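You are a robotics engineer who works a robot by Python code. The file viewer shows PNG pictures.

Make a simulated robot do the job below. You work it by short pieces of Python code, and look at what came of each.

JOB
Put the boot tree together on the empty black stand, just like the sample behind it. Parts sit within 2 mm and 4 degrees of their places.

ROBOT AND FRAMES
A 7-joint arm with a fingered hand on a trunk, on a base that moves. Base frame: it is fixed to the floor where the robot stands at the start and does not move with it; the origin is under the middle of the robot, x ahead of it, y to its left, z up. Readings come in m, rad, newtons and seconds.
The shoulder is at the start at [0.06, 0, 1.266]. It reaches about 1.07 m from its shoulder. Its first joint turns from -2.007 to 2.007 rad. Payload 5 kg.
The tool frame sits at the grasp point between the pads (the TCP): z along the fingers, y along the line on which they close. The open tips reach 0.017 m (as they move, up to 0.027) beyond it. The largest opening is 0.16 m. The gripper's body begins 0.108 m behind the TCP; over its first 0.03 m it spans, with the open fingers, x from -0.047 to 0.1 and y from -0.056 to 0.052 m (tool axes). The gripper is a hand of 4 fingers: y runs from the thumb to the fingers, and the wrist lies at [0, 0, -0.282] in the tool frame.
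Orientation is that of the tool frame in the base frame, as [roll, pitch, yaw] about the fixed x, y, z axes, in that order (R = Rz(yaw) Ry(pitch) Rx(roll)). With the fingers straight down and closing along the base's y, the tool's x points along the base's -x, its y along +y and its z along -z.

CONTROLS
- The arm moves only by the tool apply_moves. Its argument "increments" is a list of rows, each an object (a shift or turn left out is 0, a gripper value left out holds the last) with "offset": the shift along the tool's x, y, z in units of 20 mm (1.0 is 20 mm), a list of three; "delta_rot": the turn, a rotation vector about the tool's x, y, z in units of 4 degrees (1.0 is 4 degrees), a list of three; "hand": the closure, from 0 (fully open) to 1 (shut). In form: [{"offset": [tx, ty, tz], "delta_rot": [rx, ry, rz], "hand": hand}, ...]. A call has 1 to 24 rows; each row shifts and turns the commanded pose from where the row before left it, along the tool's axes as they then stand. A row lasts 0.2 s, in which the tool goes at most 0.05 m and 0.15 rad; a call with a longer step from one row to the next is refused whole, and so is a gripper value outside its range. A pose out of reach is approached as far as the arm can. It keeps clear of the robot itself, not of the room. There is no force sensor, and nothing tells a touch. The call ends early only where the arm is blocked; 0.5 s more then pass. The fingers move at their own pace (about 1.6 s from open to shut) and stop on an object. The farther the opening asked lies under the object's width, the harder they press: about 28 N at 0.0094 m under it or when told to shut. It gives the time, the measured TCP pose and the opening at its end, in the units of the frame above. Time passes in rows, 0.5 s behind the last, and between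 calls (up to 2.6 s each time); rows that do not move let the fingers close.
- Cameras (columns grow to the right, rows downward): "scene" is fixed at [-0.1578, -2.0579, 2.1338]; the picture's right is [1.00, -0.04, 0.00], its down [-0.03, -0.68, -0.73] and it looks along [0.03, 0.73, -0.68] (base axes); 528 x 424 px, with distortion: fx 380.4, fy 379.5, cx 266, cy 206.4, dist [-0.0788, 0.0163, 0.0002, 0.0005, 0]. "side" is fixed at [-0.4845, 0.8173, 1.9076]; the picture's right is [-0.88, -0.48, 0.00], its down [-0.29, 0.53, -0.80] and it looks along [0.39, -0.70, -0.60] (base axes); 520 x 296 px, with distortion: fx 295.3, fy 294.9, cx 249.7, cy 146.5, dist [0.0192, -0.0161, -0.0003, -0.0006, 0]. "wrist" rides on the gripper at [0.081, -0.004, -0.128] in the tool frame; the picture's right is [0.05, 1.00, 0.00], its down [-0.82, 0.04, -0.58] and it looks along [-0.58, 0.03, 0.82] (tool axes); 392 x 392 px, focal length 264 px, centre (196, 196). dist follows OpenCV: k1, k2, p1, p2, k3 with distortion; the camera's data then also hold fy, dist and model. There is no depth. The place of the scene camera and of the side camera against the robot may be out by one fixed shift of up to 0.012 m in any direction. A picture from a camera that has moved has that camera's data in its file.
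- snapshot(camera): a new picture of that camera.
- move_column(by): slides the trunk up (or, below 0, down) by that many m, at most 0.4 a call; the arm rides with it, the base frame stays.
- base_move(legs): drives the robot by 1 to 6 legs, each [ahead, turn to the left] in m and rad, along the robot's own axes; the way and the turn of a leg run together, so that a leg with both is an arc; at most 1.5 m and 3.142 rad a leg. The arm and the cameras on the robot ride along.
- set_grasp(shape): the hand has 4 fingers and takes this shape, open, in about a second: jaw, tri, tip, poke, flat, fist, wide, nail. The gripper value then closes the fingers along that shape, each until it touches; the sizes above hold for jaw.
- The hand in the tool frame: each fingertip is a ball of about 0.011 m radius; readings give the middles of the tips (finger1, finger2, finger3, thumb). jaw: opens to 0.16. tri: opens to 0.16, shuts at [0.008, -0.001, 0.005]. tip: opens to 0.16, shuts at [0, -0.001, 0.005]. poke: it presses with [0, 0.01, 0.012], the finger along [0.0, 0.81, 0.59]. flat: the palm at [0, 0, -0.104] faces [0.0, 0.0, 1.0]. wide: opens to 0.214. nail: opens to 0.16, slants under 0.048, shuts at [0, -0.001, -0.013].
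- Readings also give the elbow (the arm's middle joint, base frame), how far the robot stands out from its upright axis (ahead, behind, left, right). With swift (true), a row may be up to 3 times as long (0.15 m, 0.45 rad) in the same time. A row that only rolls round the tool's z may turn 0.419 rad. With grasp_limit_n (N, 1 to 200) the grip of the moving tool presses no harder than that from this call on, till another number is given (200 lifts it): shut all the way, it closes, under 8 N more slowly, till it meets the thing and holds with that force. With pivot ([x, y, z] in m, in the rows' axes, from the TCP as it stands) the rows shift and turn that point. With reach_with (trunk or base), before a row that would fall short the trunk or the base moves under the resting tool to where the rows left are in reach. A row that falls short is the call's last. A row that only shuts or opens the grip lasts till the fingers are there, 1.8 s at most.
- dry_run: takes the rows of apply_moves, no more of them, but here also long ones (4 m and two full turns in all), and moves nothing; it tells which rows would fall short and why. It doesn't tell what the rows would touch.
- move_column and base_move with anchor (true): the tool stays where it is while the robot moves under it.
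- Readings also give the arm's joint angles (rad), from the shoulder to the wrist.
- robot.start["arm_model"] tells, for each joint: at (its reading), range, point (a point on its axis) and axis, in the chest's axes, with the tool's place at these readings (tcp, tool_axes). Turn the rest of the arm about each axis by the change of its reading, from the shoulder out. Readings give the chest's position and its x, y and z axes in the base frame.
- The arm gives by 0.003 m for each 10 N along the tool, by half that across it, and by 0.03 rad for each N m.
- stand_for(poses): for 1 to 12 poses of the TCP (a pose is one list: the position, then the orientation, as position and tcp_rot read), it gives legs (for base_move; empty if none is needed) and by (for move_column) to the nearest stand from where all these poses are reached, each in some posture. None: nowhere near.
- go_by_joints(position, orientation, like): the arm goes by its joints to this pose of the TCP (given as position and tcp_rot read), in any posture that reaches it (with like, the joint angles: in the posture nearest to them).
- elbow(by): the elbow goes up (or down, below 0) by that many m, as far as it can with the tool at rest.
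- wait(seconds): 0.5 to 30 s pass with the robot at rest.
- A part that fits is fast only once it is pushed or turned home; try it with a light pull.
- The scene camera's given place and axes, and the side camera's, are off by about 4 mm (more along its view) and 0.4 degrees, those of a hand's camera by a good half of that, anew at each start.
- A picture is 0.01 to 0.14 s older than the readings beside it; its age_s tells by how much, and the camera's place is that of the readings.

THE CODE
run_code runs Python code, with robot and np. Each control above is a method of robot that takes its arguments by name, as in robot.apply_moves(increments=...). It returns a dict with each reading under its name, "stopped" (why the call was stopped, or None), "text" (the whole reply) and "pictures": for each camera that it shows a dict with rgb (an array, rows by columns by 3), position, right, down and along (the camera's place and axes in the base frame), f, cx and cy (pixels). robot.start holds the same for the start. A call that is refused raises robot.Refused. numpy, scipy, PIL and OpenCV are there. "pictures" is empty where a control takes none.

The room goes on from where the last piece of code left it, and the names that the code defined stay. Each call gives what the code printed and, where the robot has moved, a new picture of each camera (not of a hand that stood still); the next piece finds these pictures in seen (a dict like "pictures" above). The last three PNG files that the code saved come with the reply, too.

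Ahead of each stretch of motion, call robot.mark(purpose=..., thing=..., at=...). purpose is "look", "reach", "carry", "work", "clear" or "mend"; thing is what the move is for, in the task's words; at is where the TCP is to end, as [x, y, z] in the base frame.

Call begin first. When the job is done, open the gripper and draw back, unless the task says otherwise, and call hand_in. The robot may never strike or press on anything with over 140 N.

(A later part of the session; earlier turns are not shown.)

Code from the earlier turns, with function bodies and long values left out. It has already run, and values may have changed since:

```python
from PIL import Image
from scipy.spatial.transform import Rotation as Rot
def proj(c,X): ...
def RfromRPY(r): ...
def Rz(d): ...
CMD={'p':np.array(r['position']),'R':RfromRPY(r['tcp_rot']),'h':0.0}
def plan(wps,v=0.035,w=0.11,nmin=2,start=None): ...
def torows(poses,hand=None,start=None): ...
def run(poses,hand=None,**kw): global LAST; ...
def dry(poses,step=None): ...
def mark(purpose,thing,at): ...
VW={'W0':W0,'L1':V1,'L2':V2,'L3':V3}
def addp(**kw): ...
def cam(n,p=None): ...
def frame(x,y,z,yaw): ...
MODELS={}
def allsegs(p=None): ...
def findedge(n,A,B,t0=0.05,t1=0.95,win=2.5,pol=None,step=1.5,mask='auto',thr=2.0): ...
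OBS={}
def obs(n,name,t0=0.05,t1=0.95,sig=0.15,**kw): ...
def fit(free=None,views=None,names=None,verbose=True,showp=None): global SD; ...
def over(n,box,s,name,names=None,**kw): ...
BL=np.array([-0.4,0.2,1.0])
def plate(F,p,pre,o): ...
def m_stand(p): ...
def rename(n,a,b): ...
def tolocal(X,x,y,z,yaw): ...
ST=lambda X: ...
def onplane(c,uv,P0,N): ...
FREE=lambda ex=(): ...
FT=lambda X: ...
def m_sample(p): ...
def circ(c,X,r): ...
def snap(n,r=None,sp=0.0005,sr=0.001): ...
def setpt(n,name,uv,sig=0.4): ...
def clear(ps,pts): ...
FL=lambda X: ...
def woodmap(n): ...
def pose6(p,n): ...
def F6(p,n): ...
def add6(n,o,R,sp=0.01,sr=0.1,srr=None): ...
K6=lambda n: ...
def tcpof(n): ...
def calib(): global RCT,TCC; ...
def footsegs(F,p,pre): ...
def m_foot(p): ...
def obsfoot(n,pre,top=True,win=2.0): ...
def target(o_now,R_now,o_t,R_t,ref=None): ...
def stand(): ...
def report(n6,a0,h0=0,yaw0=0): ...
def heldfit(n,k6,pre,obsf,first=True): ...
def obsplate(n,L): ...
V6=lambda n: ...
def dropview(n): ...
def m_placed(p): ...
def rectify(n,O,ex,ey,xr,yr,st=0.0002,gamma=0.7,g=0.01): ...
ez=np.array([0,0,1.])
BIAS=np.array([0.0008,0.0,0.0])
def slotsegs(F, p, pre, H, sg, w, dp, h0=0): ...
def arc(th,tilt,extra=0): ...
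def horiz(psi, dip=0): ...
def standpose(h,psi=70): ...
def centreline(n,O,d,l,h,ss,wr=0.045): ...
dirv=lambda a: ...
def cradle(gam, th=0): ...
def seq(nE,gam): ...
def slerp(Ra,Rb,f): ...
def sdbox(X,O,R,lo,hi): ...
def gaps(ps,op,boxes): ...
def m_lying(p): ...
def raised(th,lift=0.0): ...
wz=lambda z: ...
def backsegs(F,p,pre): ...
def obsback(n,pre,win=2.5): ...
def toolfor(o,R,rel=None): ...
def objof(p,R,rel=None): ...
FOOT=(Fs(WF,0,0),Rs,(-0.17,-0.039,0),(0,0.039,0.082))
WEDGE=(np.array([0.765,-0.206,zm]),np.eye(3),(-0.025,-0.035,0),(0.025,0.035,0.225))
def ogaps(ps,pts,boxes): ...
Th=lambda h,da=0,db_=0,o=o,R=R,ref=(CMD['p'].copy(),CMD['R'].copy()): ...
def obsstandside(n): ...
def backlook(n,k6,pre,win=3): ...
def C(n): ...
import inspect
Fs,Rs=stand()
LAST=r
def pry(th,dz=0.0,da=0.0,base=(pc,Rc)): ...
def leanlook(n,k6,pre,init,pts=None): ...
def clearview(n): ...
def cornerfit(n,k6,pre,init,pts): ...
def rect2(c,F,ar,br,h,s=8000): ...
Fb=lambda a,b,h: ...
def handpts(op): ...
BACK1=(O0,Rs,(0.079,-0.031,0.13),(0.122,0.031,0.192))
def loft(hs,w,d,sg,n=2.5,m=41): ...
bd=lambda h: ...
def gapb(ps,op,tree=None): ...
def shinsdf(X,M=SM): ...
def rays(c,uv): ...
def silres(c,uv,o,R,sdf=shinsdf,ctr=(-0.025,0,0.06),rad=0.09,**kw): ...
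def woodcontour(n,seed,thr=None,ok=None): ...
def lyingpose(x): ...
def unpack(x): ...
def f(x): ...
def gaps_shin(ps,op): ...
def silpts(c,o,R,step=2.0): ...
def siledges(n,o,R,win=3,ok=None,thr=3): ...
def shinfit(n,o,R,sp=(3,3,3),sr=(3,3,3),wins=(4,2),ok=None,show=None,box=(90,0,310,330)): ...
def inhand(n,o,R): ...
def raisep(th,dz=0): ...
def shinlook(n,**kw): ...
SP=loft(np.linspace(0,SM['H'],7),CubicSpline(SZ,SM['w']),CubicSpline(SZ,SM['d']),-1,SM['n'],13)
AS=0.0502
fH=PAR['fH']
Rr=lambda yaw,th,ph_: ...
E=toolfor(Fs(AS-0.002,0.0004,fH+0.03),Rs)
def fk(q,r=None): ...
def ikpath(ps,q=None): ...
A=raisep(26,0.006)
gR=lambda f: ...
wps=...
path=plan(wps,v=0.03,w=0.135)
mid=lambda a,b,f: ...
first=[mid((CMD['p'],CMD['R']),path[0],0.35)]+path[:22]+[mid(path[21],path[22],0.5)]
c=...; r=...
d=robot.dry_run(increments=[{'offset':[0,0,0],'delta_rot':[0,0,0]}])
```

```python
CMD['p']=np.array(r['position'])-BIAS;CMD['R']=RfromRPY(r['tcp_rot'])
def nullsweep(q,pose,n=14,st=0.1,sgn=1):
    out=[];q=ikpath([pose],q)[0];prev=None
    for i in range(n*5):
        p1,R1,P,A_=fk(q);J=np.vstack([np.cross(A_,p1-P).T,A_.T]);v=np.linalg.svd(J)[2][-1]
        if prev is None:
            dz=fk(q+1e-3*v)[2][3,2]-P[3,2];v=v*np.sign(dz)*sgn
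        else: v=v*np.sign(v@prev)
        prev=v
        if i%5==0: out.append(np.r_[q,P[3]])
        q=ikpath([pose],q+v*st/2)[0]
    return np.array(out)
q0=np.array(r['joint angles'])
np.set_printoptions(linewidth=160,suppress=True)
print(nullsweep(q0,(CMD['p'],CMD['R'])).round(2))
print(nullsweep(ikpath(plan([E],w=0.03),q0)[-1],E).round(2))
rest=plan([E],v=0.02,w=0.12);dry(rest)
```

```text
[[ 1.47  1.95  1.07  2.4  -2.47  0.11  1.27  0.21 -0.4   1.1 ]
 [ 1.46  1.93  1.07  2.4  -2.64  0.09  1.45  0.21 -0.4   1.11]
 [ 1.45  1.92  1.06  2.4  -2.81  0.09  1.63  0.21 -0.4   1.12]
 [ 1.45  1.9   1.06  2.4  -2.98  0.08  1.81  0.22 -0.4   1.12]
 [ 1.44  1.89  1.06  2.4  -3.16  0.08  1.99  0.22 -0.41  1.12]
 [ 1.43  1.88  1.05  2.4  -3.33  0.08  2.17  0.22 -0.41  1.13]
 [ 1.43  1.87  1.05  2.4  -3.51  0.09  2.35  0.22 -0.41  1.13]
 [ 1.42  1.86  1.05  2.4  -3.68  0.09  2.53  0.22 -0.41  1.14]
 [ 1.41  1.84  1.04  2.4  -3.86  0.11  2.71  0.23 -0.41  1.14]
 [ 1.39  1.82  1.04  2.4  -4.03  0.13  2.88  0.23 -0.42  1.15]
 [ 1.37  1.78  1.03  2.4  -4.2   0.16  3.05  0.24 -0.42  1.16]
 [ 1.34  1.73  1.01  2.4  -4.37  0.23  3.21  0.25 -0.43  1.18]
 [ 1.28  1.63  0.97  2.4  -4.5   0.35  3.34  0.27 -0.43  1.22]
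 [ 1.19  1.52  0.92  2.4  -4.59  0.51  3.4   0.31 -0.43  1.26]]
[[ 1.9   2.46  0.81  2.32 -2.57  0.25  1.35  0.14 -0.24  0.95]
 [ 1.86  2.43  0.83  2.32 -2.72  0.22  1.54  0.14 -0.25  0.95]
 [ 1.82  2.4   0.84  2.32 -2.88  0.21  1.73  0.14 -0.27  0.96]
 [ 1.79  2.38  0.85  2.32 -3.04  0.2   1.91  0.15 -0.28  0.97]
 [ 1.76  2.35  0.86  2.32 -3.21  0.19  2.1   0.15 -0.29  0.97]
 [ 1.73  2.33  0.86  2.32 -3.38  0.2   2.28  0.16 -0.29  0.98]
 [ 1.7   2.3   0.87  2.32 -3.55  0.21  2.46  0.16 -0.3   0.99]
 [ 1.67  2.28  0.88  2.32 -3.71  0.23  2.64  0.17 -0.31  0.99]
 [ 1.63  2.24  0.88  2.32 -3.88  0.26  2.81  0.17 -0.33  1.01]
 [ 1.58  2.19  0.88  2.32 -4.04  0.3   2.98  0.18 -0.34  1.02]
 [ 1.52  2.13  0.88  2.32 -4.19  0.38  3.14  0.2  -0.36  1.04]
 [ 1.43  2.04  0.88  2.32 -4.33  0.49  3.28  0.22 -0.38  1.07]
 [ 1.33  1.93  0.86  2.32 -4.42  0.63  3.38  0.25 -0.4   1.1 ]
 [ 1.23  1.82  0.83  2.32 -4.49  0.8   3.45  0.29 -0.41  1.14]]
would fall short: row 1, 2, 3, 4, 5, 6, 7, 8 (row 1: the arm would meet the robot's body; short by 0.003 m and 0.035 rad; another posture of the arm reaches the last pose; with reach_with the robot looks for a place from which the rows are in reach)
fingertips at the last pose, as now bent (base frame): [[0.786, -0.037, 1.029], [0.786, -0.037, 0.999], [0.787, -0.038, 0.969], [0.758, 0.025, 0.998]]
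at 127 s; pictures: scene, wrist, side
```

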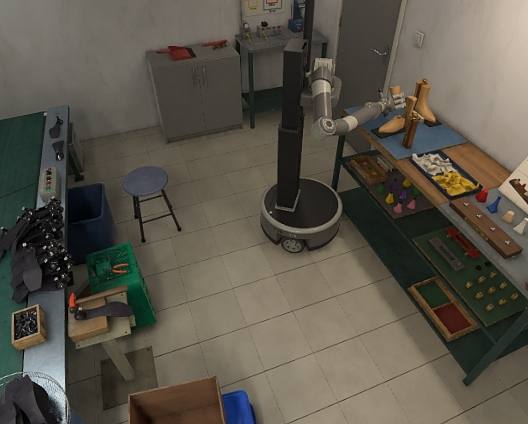

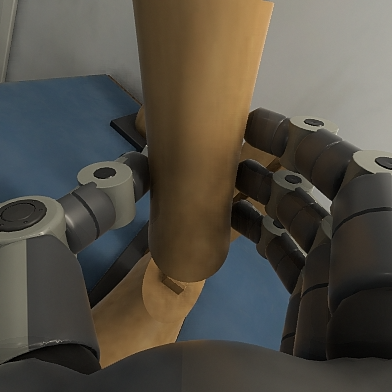

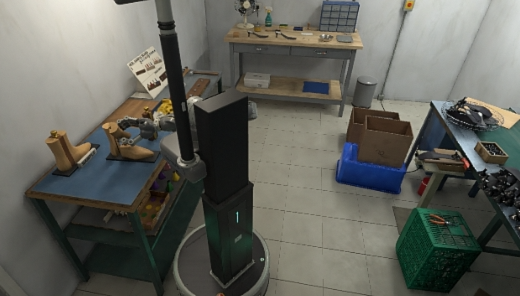

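```python
o,R=objof(*tcpof('S6'));o,R=shinfit('S6',o,R,ok=lambda q:not(q[0]>225 and 105<q[1]<250),sr=(3,3,0.5));REL=inhand('S6',o,R)
E=toolfor(Fs(AS-0.008,0.0004,fH+0.034),Rs)
for qi in ([1.33,1.93,0.86,2.32,-1.28,-0.63,0.24],[1.2,1.7,0.8,2.32,-1.3,-0.9,0.3],[1.0,1.5,0.7,2.32,-1.4,-1.1,0.35]):
    qE=ikpath([E],qi)[0];print(qE.round(2),fk(qE)[2][3].round(2))
    dp=np.array(r['position'])-fk(q0)[0]
    js=[(fk(q0+(qE-q0)*f)[0]+dp*(1-f),fk(q0+(qE-q0)*f)[1]) for f in np.linspace(0,1,11)]
    print(np.round([ST(p)*1000 for p,_ in js]).T)
    print('back',gapb(js,0.05),gaps(js,0.05,dict(foot=FOOT,wedge=WEDGE)),ogaps(js,SP,dict(foot=FOOT,b1=BACK1)))
    print(ikpath([toolfor(Fs(AS,0.0004,fH),Rs),toolfor(Fs(AS-0.06,0.0004,fH+0.02),Rs)],qE).round(2))
```

```text
S6 shift mm [ 0.5   0.4  -0.13] turn deg [-0.25  0.19 -0.95] n 224 res -0.03 0.23 sd [0.37 0.08 0.55 0.08 0.2  0.4 ]
in hand [-35.52   0.24  18.77] [-0.93 -0.48  0.34]
[ 1.42  1.99  0.87  2.33 -0.99 -0.51  0.49] [ 0.22 -0.39  1.08]
[[ 10.   9.   8.   9.  11.  13.  15.  18.  21.  22.  22.]
 [ 44.  55.  61.  64.  63.  58.  50.  39.  27.  14.   1.]
 [171. 175. 180. 184. 188. 189. 187. 181. 172. 158. 139.]]
back [40 40 39 38 37 36 35 34 34 36 40] {'foot': array([55, 53, 51, 50, 47, 44, 39, 33, 25, 15,  3]), 'wedge': array([ 87,  96, 103, 106, 107, 105,  99,  92,  83,  73,  63])} {'foot': array([46, 55, 62, 66, 69, 69, 66, 60, 51, 39, 22]), 'b1': array([41, 41, 41, 40, 38, 37, 35, 34, 34, 35, 38])}
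[[ 1.43  2.06  0.84  2.25 -1.14 -0.47  0.55]
 [ 1.6   1.96  0.76  2.38 -1.3  -0.43  0.67]]
[ 1.28  1.84  0.84  2.33 -0.99 -0.72  0.71] [ 0.27 -0.41  1.14]
[[ 10.   8.   7.   7.   9.  11.  14.  18.  21.  23.  22.]
 [ 44.  60.  71.  77.  77.  72.  64.  51.  36.  19.   1.]
 [171. 176. 182. 187. 191. 193. 191. 185. 174. 159. 139.]]
back [40 39 39 39 38 36 34 33 33 35 40] {'foot': array([55, 53, 52, 51, 49, 45, 40, 34, 25, 15,  3]), 'wedge': array([ 87, 100, 110, 116, 118, 117, 112, 103,  92,  78,  63])} {'foot': array([46, 57, 66, 72, 75, 75, 71, 64, 54, 40, 22]), 'b1': array([41, 41, 42, 44, 43, 40, 36, 33, 33, 34, 38])}
[[ 1.26  1.9   0.8   2.25 -1.08 -0.71  0.76]
 [ 1.41  1.79  0.72  2.38 -1.2  -0.72  0.84]]
[ 1.15  1.7   0.79  2.33 -0.93 -0.92  0.87] [ 0.32 -0.42  1.19]
[[ 10.   7.   5.   5.   6.   9.  12.  16.  20.  22.  22.]
 [ 44.  66.  81.  89.  91.  87.  77.  63.  45.  24.   1.]
 [171. 177. 183. 189. 193. 194. 192. 185. 174. 158. 139.]]
back [40 40 41 44 44 42 37 33 33 34 40] {'foot': array([55, 53, 52, 51, 48, 45, 40, 33, 25, 14,  3]), 'wedge': array([ 87, 105, 118, 126, 129, 129, 125, 115, 100,  82,  63])} {'foot': array([46, 60, 70, 77, 80, 79, 74, 66, 54, 40, 22]), 'b1': array([41, 42, 47, 52, 54, 50, 42, 35, 32, 34, 38])}
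[[ 1.12  1.77  0.75  2.25 -1.   -0.92  0.91]
 [ 1.25  1.67  0.67  2.38 -1.1  -0.94  0.96]]
at 127 s; pictures: none, as the robot has not moved
```

```python
qE=ikpath([E],[1.2,1.7,0.8,2.32,-1.3,-0.9,0.3])[0]
rpy=Rot.from_matrix(E[1]).as_euler('xyz');assert np.abs(RfromRPY(rpy)-E[1]).max()<1e-6
mark('carry','shin piece of the boot tree',E[0])
r=robot.go_by_joints(position=[float(x) for x in E[0]],orientation=[float(x) for x in rpy],like=[float(x) for x in qE]);LAST=r
print(r['text']);CMD['p'],CMD['R']=E[0].copy(),E[1].copy()
print((np.array(r['position'])-CMD['p'])*1000,np.degrees(Rot.from_matrix(RfromRPY(r['tcp_rot'])@CMD['R'].T).as_rotvec()))
c=snap('S7',sp=0.001,sr=0.003)
Image.fromarray(c['rgb']).resize((980,980),Image.LANCZOS).save('w.png')
```

```text
Traceback (most recent call last):
  File "code122", line 4, in <module>
    r=robot.go_by_joints(position=[float(x) for x in E[0]],orientation=[float(x) for x in rpy],like=[float(x) for x in qE]);LAST=r
Refused: it found no way there; nothing moved
at 127 s; pictures: scene, wrist, side
```

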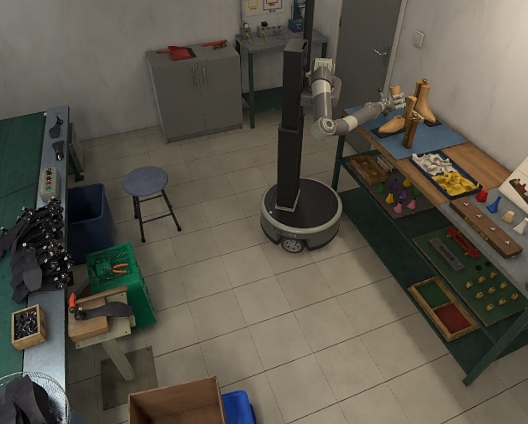

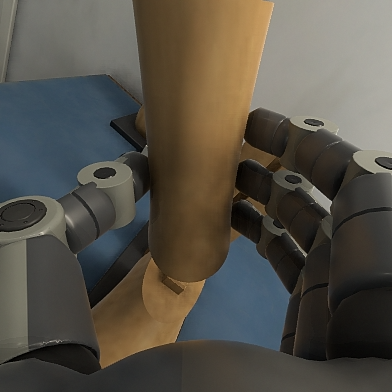

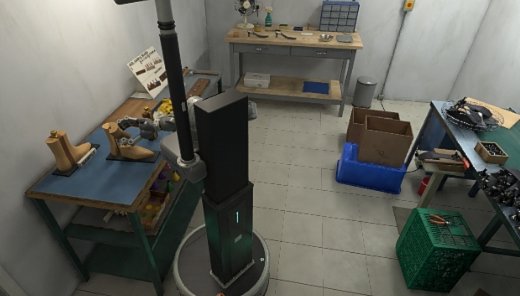

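```python
S=nullsweep(qE,E,n=12,st=0.06)
for row in S:
    q=row[:7];js=[(fk(q0+(q-q0)*f)[0]+dp*(1-f),fk(q0+(q-q0)*f)[1]) for f in np.linspace(0,1,11)]
    dev=max(np.linalg.norm(p-(js[0][0]+(js[-1][0]-js[0][0])*f)) for (p,_),f in zip(js,np.linspace(0,1,11)))
    print(row.round(2),'back',gapb(js,0.05).min(),{k:v.min() for k,v in ogaps(js,SP,dict(foot=FOOT,b1=BACK1)).items()},round(dev,3))
print(robot.stand_for(poses=[[float(x) for x in np.r_[E[0],rpy]]])['text'])
for step in (1,2,4,8):
    print(step);dry(plan([E],v=0.02,w=0.1),step)
```

```text
[ 1.28  1.84  0.84  2.33 -0.99 -0.72  0.71  0.27 -0.41  1.14] back 33 {'foot': np.int64(22), 'b1': np.int64(33)} 0.063
[ 1.22  1.78  0.82  2.33 -0.97 -0.81  0.78  0.29 -0.42  1.16] back 33 {'foot': np.int64(22), 'b1': np.int64(32)} 0.069
[ 1.16  1.71  0.79  2.33 -0.94 -0.9   0.86  0.31 -0.42  1.18] back 33 {'foot': np.int64(22), 'b1': np.int64(32)} 0.075
[ 1.1   1.65  0.76  2.33 -0.91 -0.99  0.93  0.34 -0.42  1.2 ] back 33 {'foot': np.int64(22), 'b1': np.int64(33)} 0.081
[ 1.04  1.6   0.73  2.33 -0.87 -1.08  1.    0.36 -0.42  1.22] back 33 {'foot': np.int64(22), 'b1': np.int64(33)} 0.086
[ 0.98  1.54  0.7   2.33 -0.83 -1.17  1.07  0.38 -0.41  1.24] back 34 {'foot': np.int64(22), 'b1': np.int64(34)} 0.092
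[ 0.92  1.49  0.66  2.33 -0.78 -1.26  1.14  0.4  -0.4   1.26] back 34 {'foot': np.int64(22), 'b1': np.int64(35)} 0.098
[ 0.85  1.45  0.62  2.33 -0.73 -1.35  1.2   0.42 -0.39  1.28] back 35 {'foot': np.int64(22), 'b1': np.int64(36)} 0.105
[ 0.79  1.4   0.58  2.33 -0.68 -1.43  1.27  0.44 -0.38  1.3 ] back 36 {'foot': np.int64(22), 'b1': np.int64(36)} 0.111
[ 0.72  1.36  0.54  2.33 -0.63 -1.52  1.34  0.46 -0.36  1.31] back 37 {'foot': np.int64(22), 'b1': np.int64(37)} 0.118
[ 0.66  1.32  0.49  2.33 -0.57 -1.6   1.41  0.48 -0.35  1.33] back 38 {'foot': np.int64(22), 'b1': np.int64(38)} 0.125
[ 0.59  1.29  0.45  2.33 -0.52 -1.68  1.48  0.5  -0.33  1.34] back 40 {'foot': np.int64(17), 'b1': np.int64(38)} 0.132
legs: []
by: 0.0
1
would fall short: row 2, 3, 4, 5, 6, 7, 8 (row 2: the arm would meet the robot's body; short by 0.006 m and 0.07 rad; another posture of the arm reaches the last pose; with reach_with the robot looks for a place from which the rows are in reach)
fingertips at the last pose, as now bent (base frame): [[0.781, -0.04, 1.033], [0.781, -0.04, 1.003], [0.782, -0.04, 0.973], [0.752, 0.022, 1.003]]
2
would fall short: row 2, 3, 4, 5 (row 2: the arm would meet the robot's body; short by 0.016 m and 0.175 rad; another posture of the arm reaches the last pose; with reach_with the robot looks for a place from which the rows are in reach)
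fingertips at the last pose, as now bent (base frame): [[0.781, -0.04, 1.033], [0.781, -0.039, 1.003], [0.781, -0.04, 0.973], [0.751, 0.022, 1.003]]
4
would fall short: row 2, 3 (row 2: the arm would meet the robot's body; short by 0.032 m and 0.367 rad; another posture of the arm reaches the last pose; with reach_with the robot looks for a place from which the rows are in reach)
fingertips at the last pose, as now bent (base frame): [[0.781, -0.04, 1.033], [0.781, -0.039, 1.003], [0.782, -0.04, 0.973], [0.752, 0.022, 1.003]]
8
would fall short: row 2 (row 2: the arm would meet the robot's body; short by 0.056 m and 0.646 rad; another posture of the arm reaches the last pose; with reach_with the robot looks for a place from which the rows are in reach)
fingertips at the last pose, as now bent (base frame): [[0.781, -0.04, 1.033], [0.781, -0.039, 1.003], [0.782, -0.04, 0.973], [0.752, 0.022, 1.003]]
at 127 s; pictures: scene, wrist, side
```

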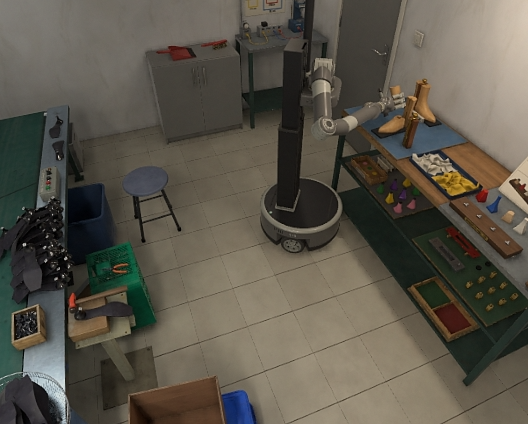

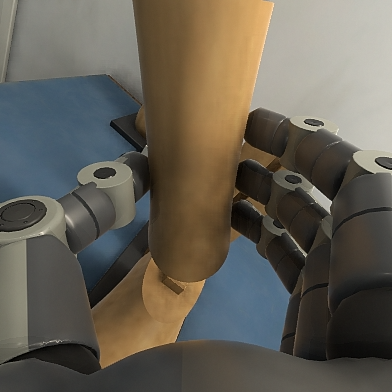

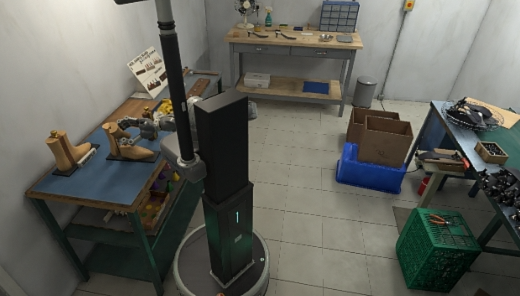

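```python
def goj(T,q):
    global LAST
    rpy=Rot.from_matrix(T[1]).as_euler('xyz')
    r=robot.go_by_joints(position=[float(x) for x in T[0]],orientation=[float(x) for x in rpy],like=[float(x) for x in q]);LAST=r
    CMD['p'],CMD['R']=T[0].copy(),T[1].copy()
    print(r['t'],r['stopped'],r['joint angles'],r['opening'],(np.array(r['position'])-CMD['p'])*1000,np.degrees(Rot.from_matrix(RfromRPY(r['tcp_rot'])@CMD['R'].T).as_rotvec()))
    return r
try:
    r=goj(E,S[4][:7])
    c=snap('S7',sp=0.001,sr=0.003)
    Image.fromarray(c['rgb']).resize((980,980),Image.LANCZOS).save('w.png')
except robot.Refused as e: print(e)
```

```text
it found no way there; nothing moved
at 127 s; pictures: scene, wrist, side
```

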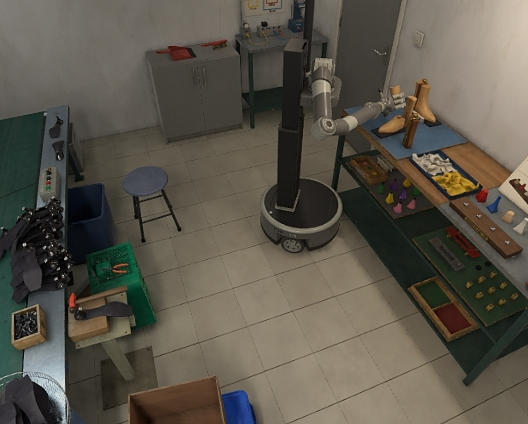

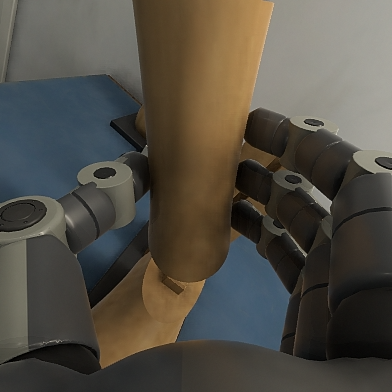

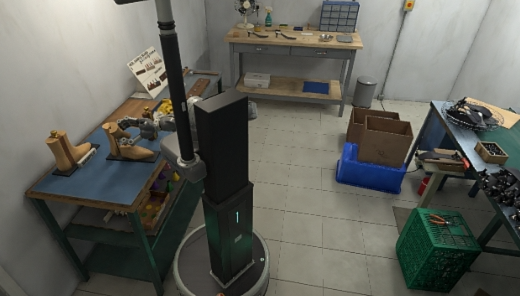

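```python
import itertools,re
q0c=ikpath([(CMD['p'],CMD['R'])],q0)[0]
def dryok(ps):
    try: t=robot.dry_run(increments=torows(ps))['text']
    except robot.Refused as e: return 'refused '+str(e)[:60]
    return t.split('\n')[0][:120]
p0,R0=CMD['p'].copy(),CMD['R'].copy()
ax6=fk(q0c)[3][5];print('axis6',ax6,'hand z',R0[:,2],'E z',E[1][:,2])
cands={}
for d6,roll in itertools.product((0.2,0.3,0.42),(0,0.15)):
    R1=Rot.from_rotvec(-ax6*d6).as_matrix()@R0@Rz(np.degrees(roll))
    w1=(p0+np.array([0.003,-0.004,0.0]),R1)
    ps=plan([w1],w=0.1)+plan([E],v=0.02,w=0.12,start=w1)
    Q=ikpath(ps,q0c);cands[(d6,roll)]=ps
    print(d6,roll,len(ps),R1[:,2].round(2),Q[-1].round(2),'q2max',Q[:,1].max().round(2),dryok(ps))
```

```text
axis6 [-0.1911  0.9466 -0.2597] hand z [ 0.7528  0.6469 -0.1219] E z [0.9149 0.4035 0.0083]
0.2 0 10 [0.73 0.69 0.04] [ 1.9   2.43  0.82  2.33 -2.47  0.24  1.28] q2max 2.43 would fall short: row 4 (row 4: the arm would meet the robot's body; short by 0.007 m and 0.087 rad; another posture of 
0.2 0.15 9 [0.73 0.69 0.04] [ 1.9   2.43  0.82  2.33 -2.46  0.24  1.28] q2max 2.43 would fall short: row 4 (row 4: the arm would meet the robot's body; short by 0.007 m and 0.07 rad; another posture of t
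0.3 0 14 [0.7  0.7  0.12] [ 1.91  2.44  0.82  2.33 -2.45  0.24  1.26] q2max 2.44 every row is in reach
0.3 0.15 13 [0.7  0.7  0.12] [ 1.91  2.44  0.82  2.33 -2.44  0.24  1.25] q2max 2.44 would fall short: row 7 (row 7: the arm would meet the robot's body; short by 0.005 m and 0.07 rad; another posture of t
0.42 0 16 [0.66 0.72 0.22] [ 1.92  2.45  0.82  2.33 -2.42  0.25  1.23] q2max 2.45 would fall short: row 10 (row 10: the arm would meet the robot's body; short by 0.004 m and 0.052 rad; another posture o
0.42 0.15 14 [0.66 0.72 0.22] [ 1.92  2.45  0.81  2.33 -2.42  0.25  1.22] q2max 2.45 would fall short: row 9 (row 9: the arm would meet the robot's body; short by 0.008 m and 0.122 rad; another posture of
at 127 s; pictures: scene, wrist, side
```

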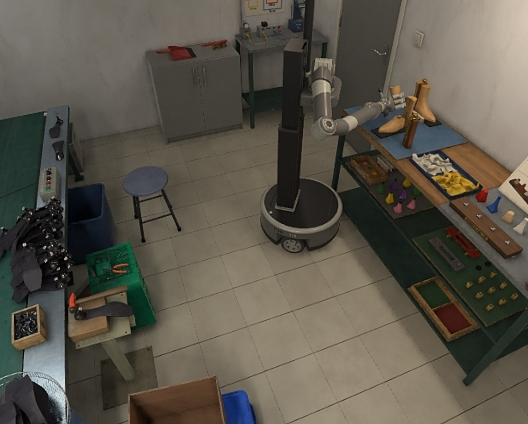

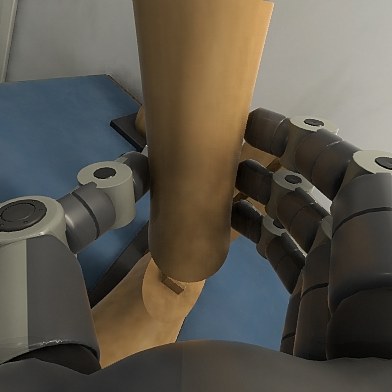

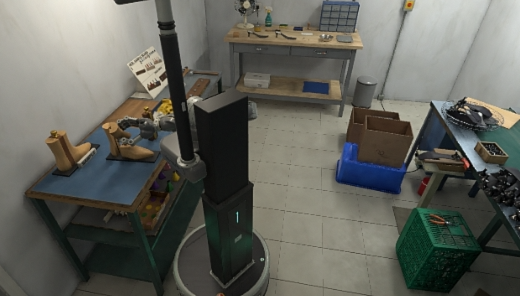

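```python
mark('carry','shin piece of the boot tree',E[0])
r=robot.elbow(by=0.02);LAST=r;print(r['text'])
q0=np.array(r['joint angles']);dp=np.array(r['position'])-fk(q0)[0]
def jcheck(q):
    js=[(fk(q0+(q-q0)*f)[0]+dp*(1-f),fk(q0+(q-q0)*f)[1]) for f in np.linspace(0,1,11)]
    dev=max(np.linalg.norm(p-(js[0][0]+(js[-1][0]-js[0][0])*f)) for (p,_),f in zip(js,np.linspace(0,1,11)))
    g=min(gapb(js,0.05).min(),*[v.min() for k,v in ogaps(js,SP,dict(foot=FOOT,b1=BACK1)).items()]);print(q.round(2),g,round(dev,3));return g
if jcheck(S[2][:7])>15:
    try:
        r=goj(E,S[2][:7])
        c=snap('S7',sp=0.001,sr=0.003)
        Image.fromarray(c['rgb']).resize((980,980),Image.LANCZOS).save('w.png')
    except robot.Refused as e: print(e)
```

```text
t: 127.4
position: [0.7337, 0.023, 1.0346]
tcp_rot: [1.807, -1.02, 2.077]
opening: 0.0471
shape: jaw
fingertips: [[0.0299, 0.0335, 0.0069], [-0.0005, 0.0332, 0.006], [-0.0301, 0.0342, 0.0067], [0.0004, -0.0344, 0.0045]]
joint angles: [1.461, 1.934, 1.065, 2.396, -2.641, 0.096, 1.445]
elbow: [0.2111, -0.4019, 1.1111]
trunk travel left (down, up): [-0.875, 0.115]
robot x, y, heading: [0.1868, -0.0269, -0.301]
stands out: [0.569, 0.302, 0.345, 0.43]
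chest position: [0.1877, -0.0274, 1.2644]
chest axes: [[0.9551, -0.2963, -0.0003], [0.2963, 0.9551, 0.0], [0.0003, -0.0001, 1.0]]
[ 1.16  1.71  0.79  2.33 -0.94 -0.9   0.86] 22 0.083
it found no way there; nothing moved
at 127 s; pictures: scene, wrist, side
```

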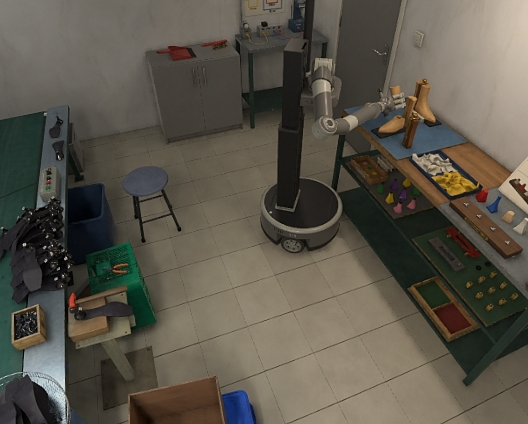

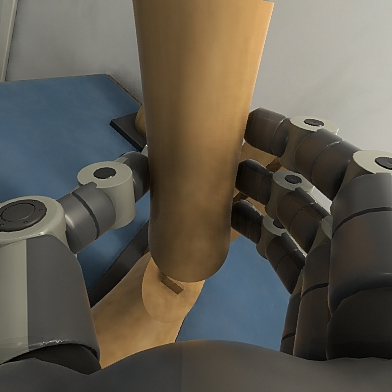

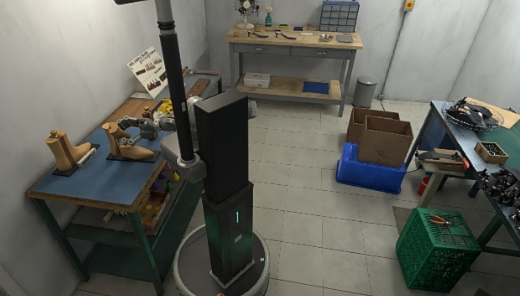

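```python
p0,R0=CMD['p'].copy(),CMD['R'].copy();q0c=ikpath([(p0,R0)],q0)[0]
SEAT=toolfor(Fs(AS,0.0004,fH),Rs);RET=toolfor(Fs(AS-0.06,0.0004,fH+0.03),Rs)
import time;t0=time.time()
res={}
for dy,dpi,ro in itertools.product((0,6,12,18),(0,7,14),(0,25)):
    lat=np.cross(R0[:,2],ez);lat/=np.linalg.norm(lat)
    R1=Rz(dy)@Rot.from_rotvec(lat*np.radians(dpi)).as_matrix()@R0@Rz(ro)
    if dy==dpi==ro==0: continue
    w1=(p0+np.array([0.003,-0.006,0.0]),R1);out=[]
    for w in (0.08,0.13):
        ps=plan([w1,E],v=0.02,w=w)
        if len(ps)>21: out.append('long');continue
        t=dryok(ps+[SEAT,RET]);out.append('OK' if t.startswith('every') else t[18:26]+f'/{len(ps)}')
    Q=ikpath(ps,q0c);print(dy,dpi,ro,out,'minq6',Q[:,5].min().round(2),Q[-1].round(2))
print(time.time()-t0)
```

```text
0 0 25 ['row 8, 9/12', 'row 5, 6/8'] minq6 0.06 [ 1.84  2.39  0.84  2.34 -2.68  0.2   1.55]
0 7 0 ['row 3, 4/12', 'row 2, 3/8'] minq6 -0.16 [ 1.86  2.4   0.84  2.34 -2.62  0.21  1.47]
0 7 25 ['OK', 'row 5 (r/8'] minq6 -0.13 [ 1.85  2.4   0.84  2.34 -2.63  0.2   1.49]
0 14 0 ['row 2, 3/13', 'row 2, 3/9'] minq6 -0.29 [ 1.86  2.41  0.83  2.34 -2.59  0.21  1.44]
0 14 25 ['row 8 (r/13', 'OK'] minq6 -0.31 [ 1.86  2.41  0.83  2.34 -2.59  0.21  1.44]
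6 0 0 ['row 8 (r/12', 'row 7 (r/10'] minq6 -0.27 [ 1.86  2.4   0.84  2.34 -2.61  0.21  1.46]
6 0 25 ['OK', 'OK'] minq6 -0.16 [ 1.85  2.4   0.84  2.34 -2.64  0.2   1.5 ]
6 7 0 ['row 8 (r/13', 'row 6 (r/10'] minq6 -0.37 [ 1.86  2.41  0.83  2.34 -2.59  0.21  1.43]
6 7 25 ['OK', 'OK'] minq6 -0.3 [ 1.86  2.41  0.83  2.34 -2.6   0.21  1.45]
6 14 0 ['row 7 (r/14', 'OK'] minq6 -0.46 [ 1.87  2.41  0.83  2.34 -2.57  0.21  1.41]
6 14 25 ['row 10 (/14', 'row 7 (r/10'] minq6 -0.47 [ 1.87  2.41  0.83  2.34 -2.56  0.22  1.4 ]
12 0 0 ['row 11 (/15', 'row 9 (r/12'] minq6 -0.42 [ 1.87  2.41  0.83  2.34 -2.58  0.21  1.43]
12 0 25 ['OK', 'row 8 (r/10'] minq6 -0.36 [ 1.86  2.41  0.83  2.34 -2.59  0.21  1.44]
12 7 0 ['OK', 'row 8 (r/11'] minq6 -0.51 [ 1.87  2.41  0.83  2.34 -2.56  0.22  1.4 ]
12 7 25 ['row 12 (/15', 'row 8 (r/10'] minq6 -0.49 [ 1.87  2.41  0.83  2.34 -2.56  0.22  1.4 ]
12 14 0 ['row 10 (/15', 'row 8 (r/12'] minq6 -0.61 [ 1.88  2.42  0.83  2.34 -2.54  0.22  1.38]
12 14 25 ['OK', 'OK'] minq6 -0.61 [ 1.88  2.42  0.83  2.34 -2.53  0.22  1.36]
18 0 0 ['OK', 'row 10 (/13'] minq6 -0.57 [ 1.87  2.41  0.83  2.34 -2.55  0.22  1.39]
18 0 25 ['row 14 (/17', 'row 10 (/12'] minq6 -0.55 [ 1.87  2.41  0.83  2.34 -2.55  0.22  1.39]
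18 7 0 ['row 13 (/17', 'row 10 (/13'] minq6 -0.66 [ 1.88  2.42  0.83  2.34 -2.53  0.22  1.37]
18 7 25 ['row 14 (/17', 'row 10 (/12'] minq6 -0.65 [ 1.88  2.42  0.83  2.34 -2.52  0.22  1.36]
18 14 0 ['row 13 (/17', 'row 10 (/13'] minq6 -0.75 [ 1.88  2.42  0.83  2.34 -2.52  0.22  1.35]
18 14 25 ['OK', 'row 10 (/12'] minq6 -0.77 [ 1.89  2.43  0.82  2.34 -2.5   0.23  1.32]
25.090922832489014
at 127 s; pictures: scene, wrist, side
```

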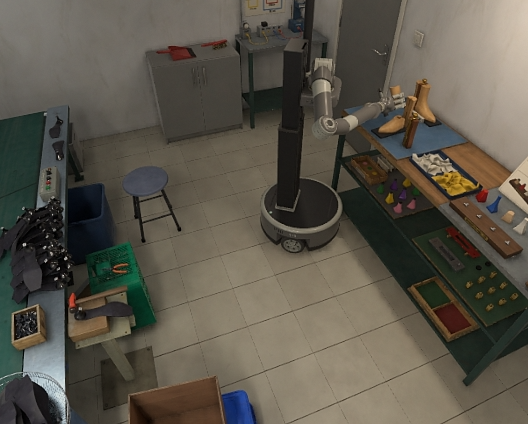

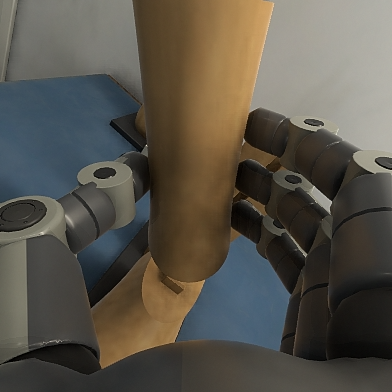

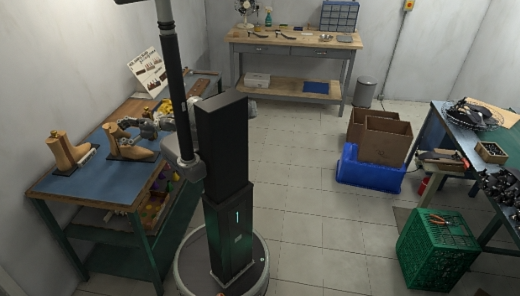

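```python
for hd in (44,48,52):
    w1=(p0+np.array([0.004,-0.012,-0.003]),Rz(hd-23.8)@E[1])
    ps=plan([w1],v=0.02,w=0.12);Q=ikpath(ps,q0c)
    print(hd,len(ps),Q[-1].round(2),fk(Q[-1])[2][3].round(3),'q2',Q[:,1].round(2),dryok(ps),gapb(ps,0.05).min(),{k:v.min() for k,v in ogaps(ps,SP,dict(foot=FOOT,b1=BACK1)).items()},gaps(ps,0.05,dict(w=WEDGE))['w'].min())
```

```text
44 7 [ 1.41  1.86  1.    2.28 -2.31 -0.26  1.83] [ 0.228 -0.411  1.135] q2 [1.92 1.91 1.9  1.88 1.87 1.86 1.86] every row is in reach 40 {'foot': np.int64(46), 'b1': np.int64(42)} 79
48 7 [ 1.33  1.76  0.99  2.23 -2.28 -0.39  1.93] [ 0.255 -0.422  1.171] q2 [1.92 1.89 1.85 1.82 1.78 1.77 1.76] every row is in reach 39 {'foot': np.int64(46), 'b1': np.int64(42)} 71
52 7 [ 1.26  1.68  0.97  2.19 -2.27 -0.51  2.03] [ 0.281 -0.427  1.201] q2 [1.91 1.86 1.8  1.75 1.71 1.69 1.68] every row is in reach 37 {'foot': np.int64(46), 'b1': np.int64(41)} 60
at 127 s; pictures: scene, wrist, side
```

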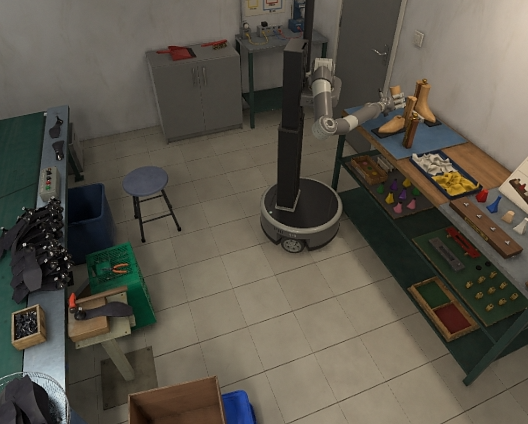

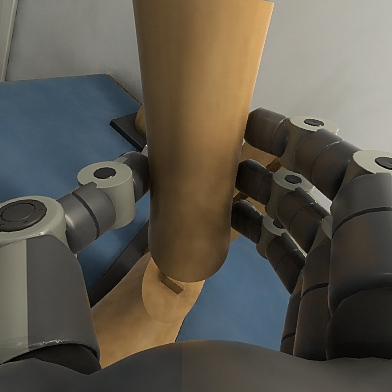

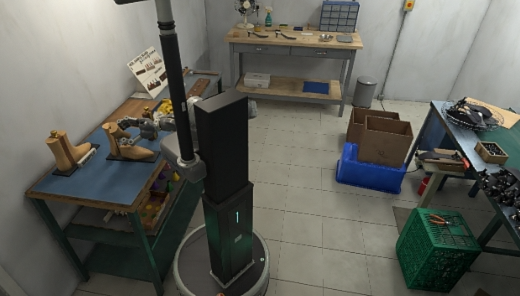

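```python
w1=(p0+np.array([0.004,-0.012,-0.003]),Rz(46-23.8)@E[1])
mark('carry','shin piece of the boot tree',E[0])
r=run(plan([w1],v=0.02,w=0.12));print(r['elbow'],[l for l in r['text'].split('\n') if 'reach' in l])
q0=np.array(r['joint angles']);dp=np.array(r['position'])-fk(q0)[0]
if np.linalg.norm(np.array(r['position'])-CMD['p'])<0.004 and jcheck(S[2][:7])>15:
    try:
        r=goj(E,S[2][:7])
        c=snap('S7',sp=0.001,sr=0.003)
        Image.fromarray(c['rgb']).resize((980,980),Image.LANCZOS).save('w.png')
    except robot.Refused as e: print(e)
```

```text
t 129.2 pos [0.7362, 0.0092, 1.0319] err mm [-0.6 -2.   0.1] deg [0.17 0.08 0.39] open 0.0469 q [1.347, 1.78, 0.983, 2.25, -2.222, -0.36, 1.838] chest z 1.2669
[0.2511, -0.4194, 1.164] []
[ 1.16  1.71  0.79  2.33 -0.94 -0.9   0.86] 25 0.041
132.1 None [1.18, 1.735, 0.798, 2.334, -0.949, -0.883, 0.838] 0.0468 [-0.8984  0.2125 -1.3823] [ 0.0444 -0.3309 -0.2254]
at 132 s; pictures: scene, wrist, side, w.png
```

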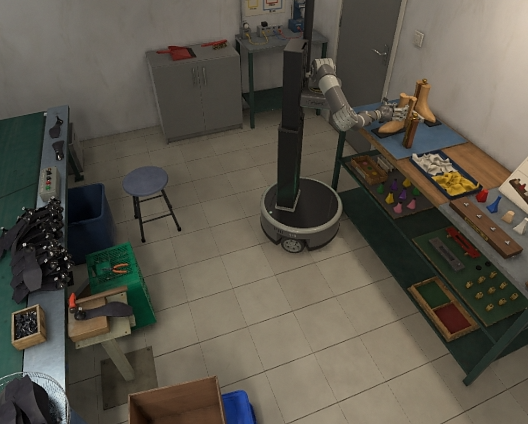

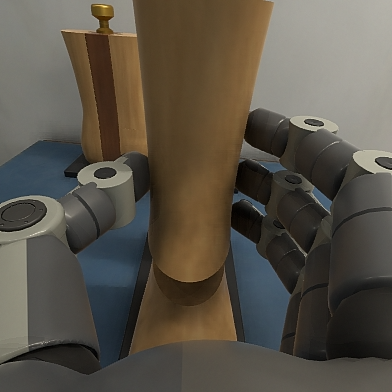

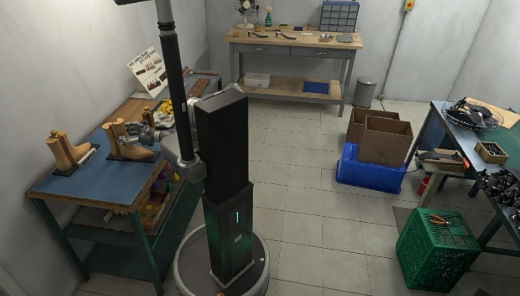

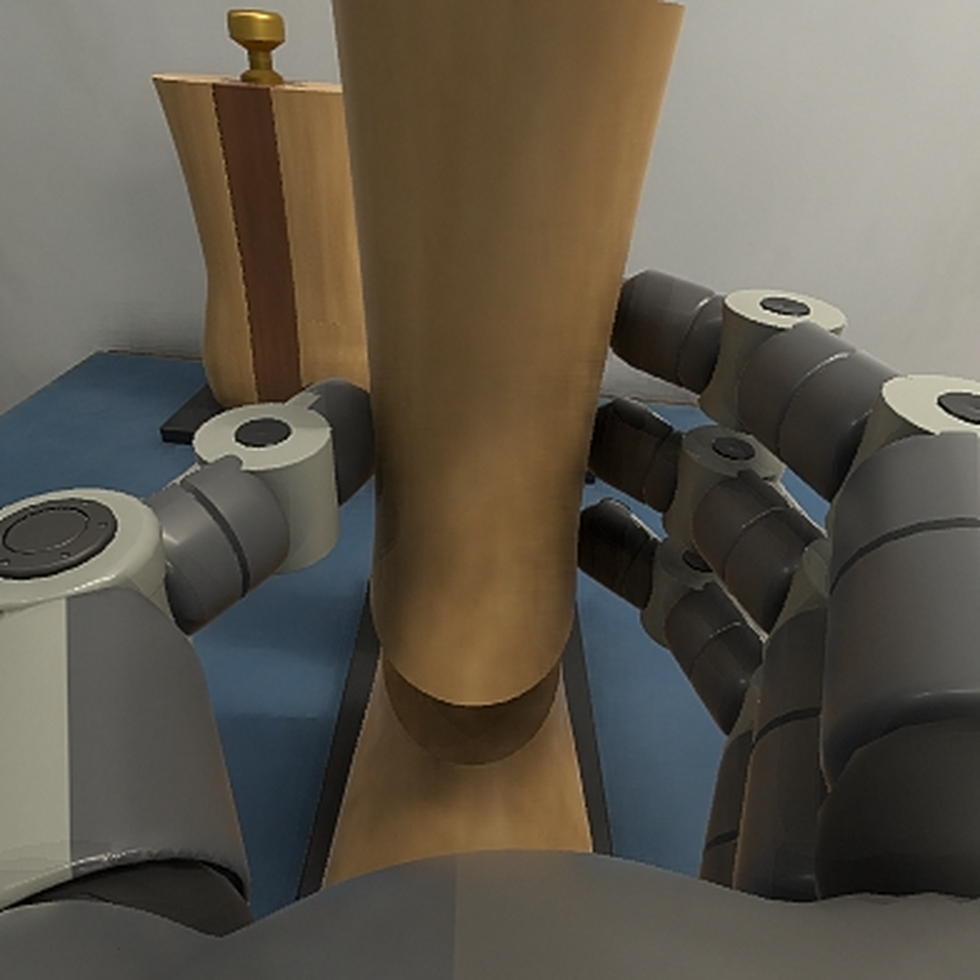

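```python
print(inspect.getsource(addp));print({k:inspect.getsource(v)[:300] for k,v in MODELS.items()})
S_=allsegs();print({k:np.round(ST(np.array(S_[k]))*1000,2) for k in ['QcL','QcR']},np.round([ST(x)*1000 for x in S_['Qtback']],2))
```

```text
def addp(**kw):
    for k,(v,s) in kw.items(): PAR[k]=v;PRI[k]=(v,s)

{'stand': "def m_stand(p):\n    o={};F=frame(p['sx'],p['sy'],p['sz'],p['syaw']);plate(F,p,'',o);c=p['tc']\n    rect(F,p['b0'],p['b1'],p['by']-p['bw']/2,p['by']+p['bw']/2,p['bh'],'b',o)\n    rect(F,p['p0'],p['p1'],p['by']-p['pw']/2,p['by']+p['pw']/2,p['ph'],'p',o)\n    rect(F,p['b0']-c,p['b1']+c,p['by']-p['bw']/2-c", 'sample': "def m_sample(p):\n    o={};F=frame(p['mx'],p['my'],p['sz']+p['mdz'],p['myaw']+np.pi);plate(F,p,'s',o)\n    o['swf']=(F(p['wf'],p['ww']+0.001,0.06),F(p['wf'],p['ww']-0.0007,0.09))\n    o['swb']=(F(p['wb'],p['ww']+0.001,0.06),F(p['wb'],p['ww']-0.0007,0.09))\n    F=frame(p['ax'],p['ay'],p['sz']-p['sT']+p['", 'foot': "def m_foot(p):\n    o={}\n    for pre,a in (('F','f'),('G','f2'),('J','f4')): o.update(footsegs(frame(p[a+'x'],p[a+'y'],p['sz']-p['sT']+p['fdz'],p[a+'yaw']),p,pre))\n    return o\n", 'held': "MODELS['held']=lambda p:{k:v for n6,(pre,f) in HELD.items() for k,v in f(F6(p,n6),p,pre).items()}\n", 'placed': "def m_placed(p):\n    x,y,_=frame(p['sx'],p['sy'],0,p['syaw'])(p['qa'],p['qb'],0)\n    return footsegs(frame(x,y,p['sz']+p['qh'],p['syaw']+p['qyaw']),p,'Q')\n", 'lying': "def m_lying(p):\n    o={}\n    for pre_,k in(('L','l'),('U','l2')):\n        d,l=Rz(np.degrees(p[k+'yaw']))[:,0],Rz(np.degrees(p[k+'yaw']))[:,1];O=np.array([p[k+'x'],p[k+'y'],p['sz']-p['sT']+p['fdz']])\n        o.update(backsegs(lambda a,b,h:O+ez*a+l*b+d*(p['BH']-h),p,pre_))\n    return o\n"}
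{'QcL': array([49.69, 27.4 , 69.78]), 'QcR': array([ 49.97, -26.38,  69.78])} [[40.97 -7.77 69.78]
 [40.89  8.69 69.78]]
at 132 s; pictures: none, as the robot has not moved
```

```python
addp(rd=(0.0635,0.003),rn=(0.0244,0.003),rw=(0.0272,0.001))
def m_rim(p):
    x,y,_=frame(p['sx'],p['sy'],0,p['syaw'])(p['qa'],p['qb'],0);F=frame(x,y,p['sz']+p['qh'],p['syaw']+p['qyaw']);n=p['rn']*100
    t=np.radians(np.linspace(-78,78,27));P=[F(-p['rd']*np.cos(a)**(2/n),p['rw']*np.sign(a)*abs(np.sin(a))**(2/n),p['fH']) for a in t]
    return {f'rim{i:02d}':(P[i],P[i+1]) for i in range(26)}
MODELS['rim']=m_rim
def rimpts(n,idx,win=2.5,pol=None,sig=0.4):
    S_=allsegs()
    for i in idx:
        A_,B_=S_[f'rim{i:02d}'];e=findedge(n,A_,B_,0.15,0.85,win=win,pol=pol,step=2,thr=1.0)
        if len(e)>=2: OBS[(n,f'rim{i:02d}',0.15)]=(e,sig,(0.15,0.85,{}))
for n in ['B18','B22','B23']: VW[n]['mask']=None;rimpts(n,range(6,26),pol=None)
fit(free=['rd','rn','rw'],views=['B18','B22','B23'],names=['rim'],showp=['rd','rn','rw'])
VW['S7']['mask']=None
a=over('B18',(55,70,145,155),7,None,names=['rim']);b=over('S7',(110,220,260,365),6,None,names=['rim','tl','tr','il','ir'],gamma=0.55)
Image.fromarray(a).save('a.png');Image.fromarray(b).save('b.png')
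```

```text
cost 84.7 B18:rim06=-1.63/0.65(3) B18:rim09=-0.72/1.17(3) B18:rim11=-0.83/1.68(3) B18:rim12=-0.27/0.20(2) B18:rim13=-0.35/0.10(3) B18:rim25=0.45/0.09(3) B22:rim06=-1.32/0.38(3) B22:rim08=-0.53/1.34(2) B22:rim09=0.67/0.16(3) B22:rim10=0.43/0.03(3) B22:rim11=0.40/0.04(3) B22:rim14=0.46/0.10(3) B22:rim15=0.49/0.13(3) B22:rim16=0.64/0.02(3) B22:rim17=0.60/0.07(3) B22:rim18=0.38/0.10(3) B22:rim25=0.49/0.09(3) B23:rim07=-1.10/0.65(3) B23:rim09=0.53/0.02(3) B23:rim10=0.54/0.02(3) B23:rim11=0.32/0.13(3) B23:rim12=-2.71/0.27(2) B23:rim13=-0.56/0.82(2) B23:rim14=0.31/0.12(3) B23:rim15=0.39/0.10(3) B23:rim16=0.48/0.04(3) B23:rim17=0.38/0.02(3) B23:rim18=0.32/0.07(3) B23:rim25=0.36/0.03(3)
rd=62.84±0.15  rn=23.97±0.40  rw=27.92±0.19
at 132 s; pictures: a.png, b.png
```

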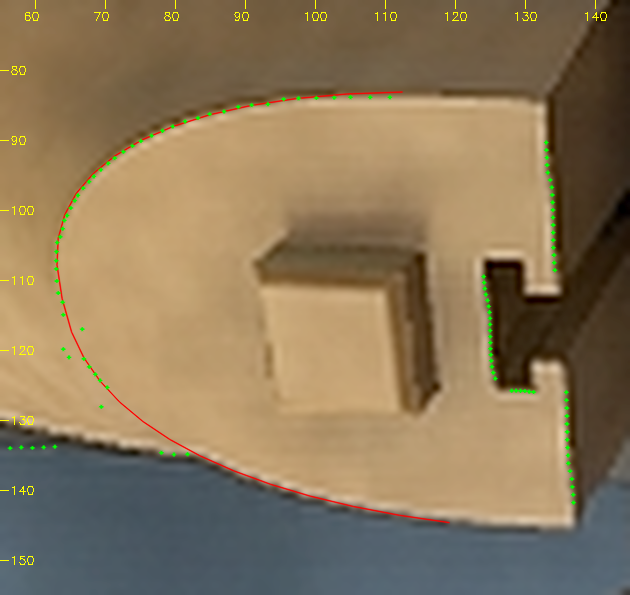

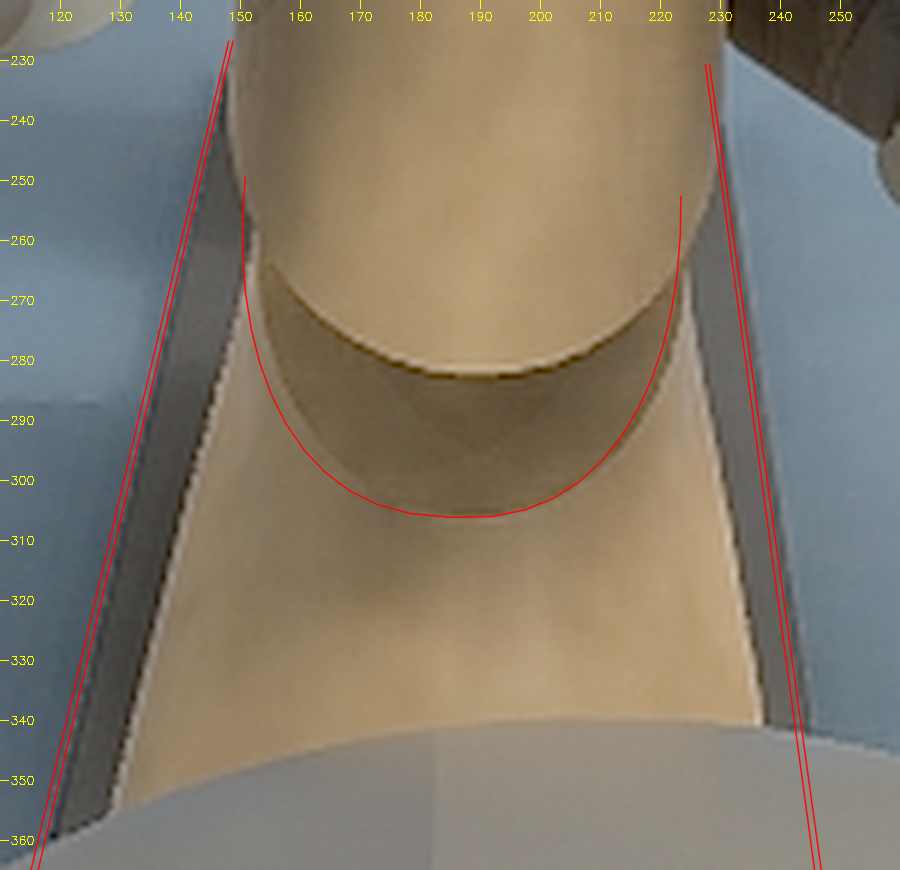

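```python
for n in ['B18','B22','B23']:
    for k in [k for k in OBS if k[0]==n and k[1].startswith('rim') and int(k[1][3:])<15]: del OBS[k]
def regfront(n,idx=range(3,23),win=3.5,t=(0.38,0.62)):
    VW[n]['mask']=None
    obs(n,'tl',*t,win=win,sig=0.3,pol=BL);obs(n,'tr',*t,win=win,sig=0.3,pol=BL)
    fit(free=V6(n),views=[n],showp=['none'],verbose=False)
    rimpts(n,idx,win=2.5)
    fit(free=V6(n),views=[n],showp=V6(n))
print([proj(cam('S7'),np.array([Fs(a,0.05,0)]))[0].round() for a in (-0.05,-0.03,0,0.03,0.06,0.1)])
regfront('S7',t=(0.45,0.75))
Image.fromarray(over('S7',(110,220,260,365),6,None,names=['rim','tl','tr'],gamma=0.55)).save('b.png')
```

```text
[array([101., 420.]), array([110., 384.]), array([120., 341.]), array([128., 306.]), array([135., 279.]), array([142., 249.])]
cost 43.8 S7:tl=0.47/0.14(7) S7:rim06=0.31/0.14(3) S7:rim07=0.45/0.20(3) S7:rim08=0.48/0.01(3) S7:rim15=-2.40/1.48(3) S7:rim16=0.53/0.01(3) S7:rim17=0.73/0.07(3) S7:rim18=0.61/0.17(3) S7:rim19=0.47/0.16(3) S7:rim20=0.24/0.19(3)
S7_tx=-0.88±0.42  S7_ty=-0.65±0.52  S7_tz=-2.07±0.61  S7_rx=-0.03±0.15d  S7_ry=-0.12±0.13d  S7_rz=0.19±0.13d
at 132 s; pictures: b.png
```

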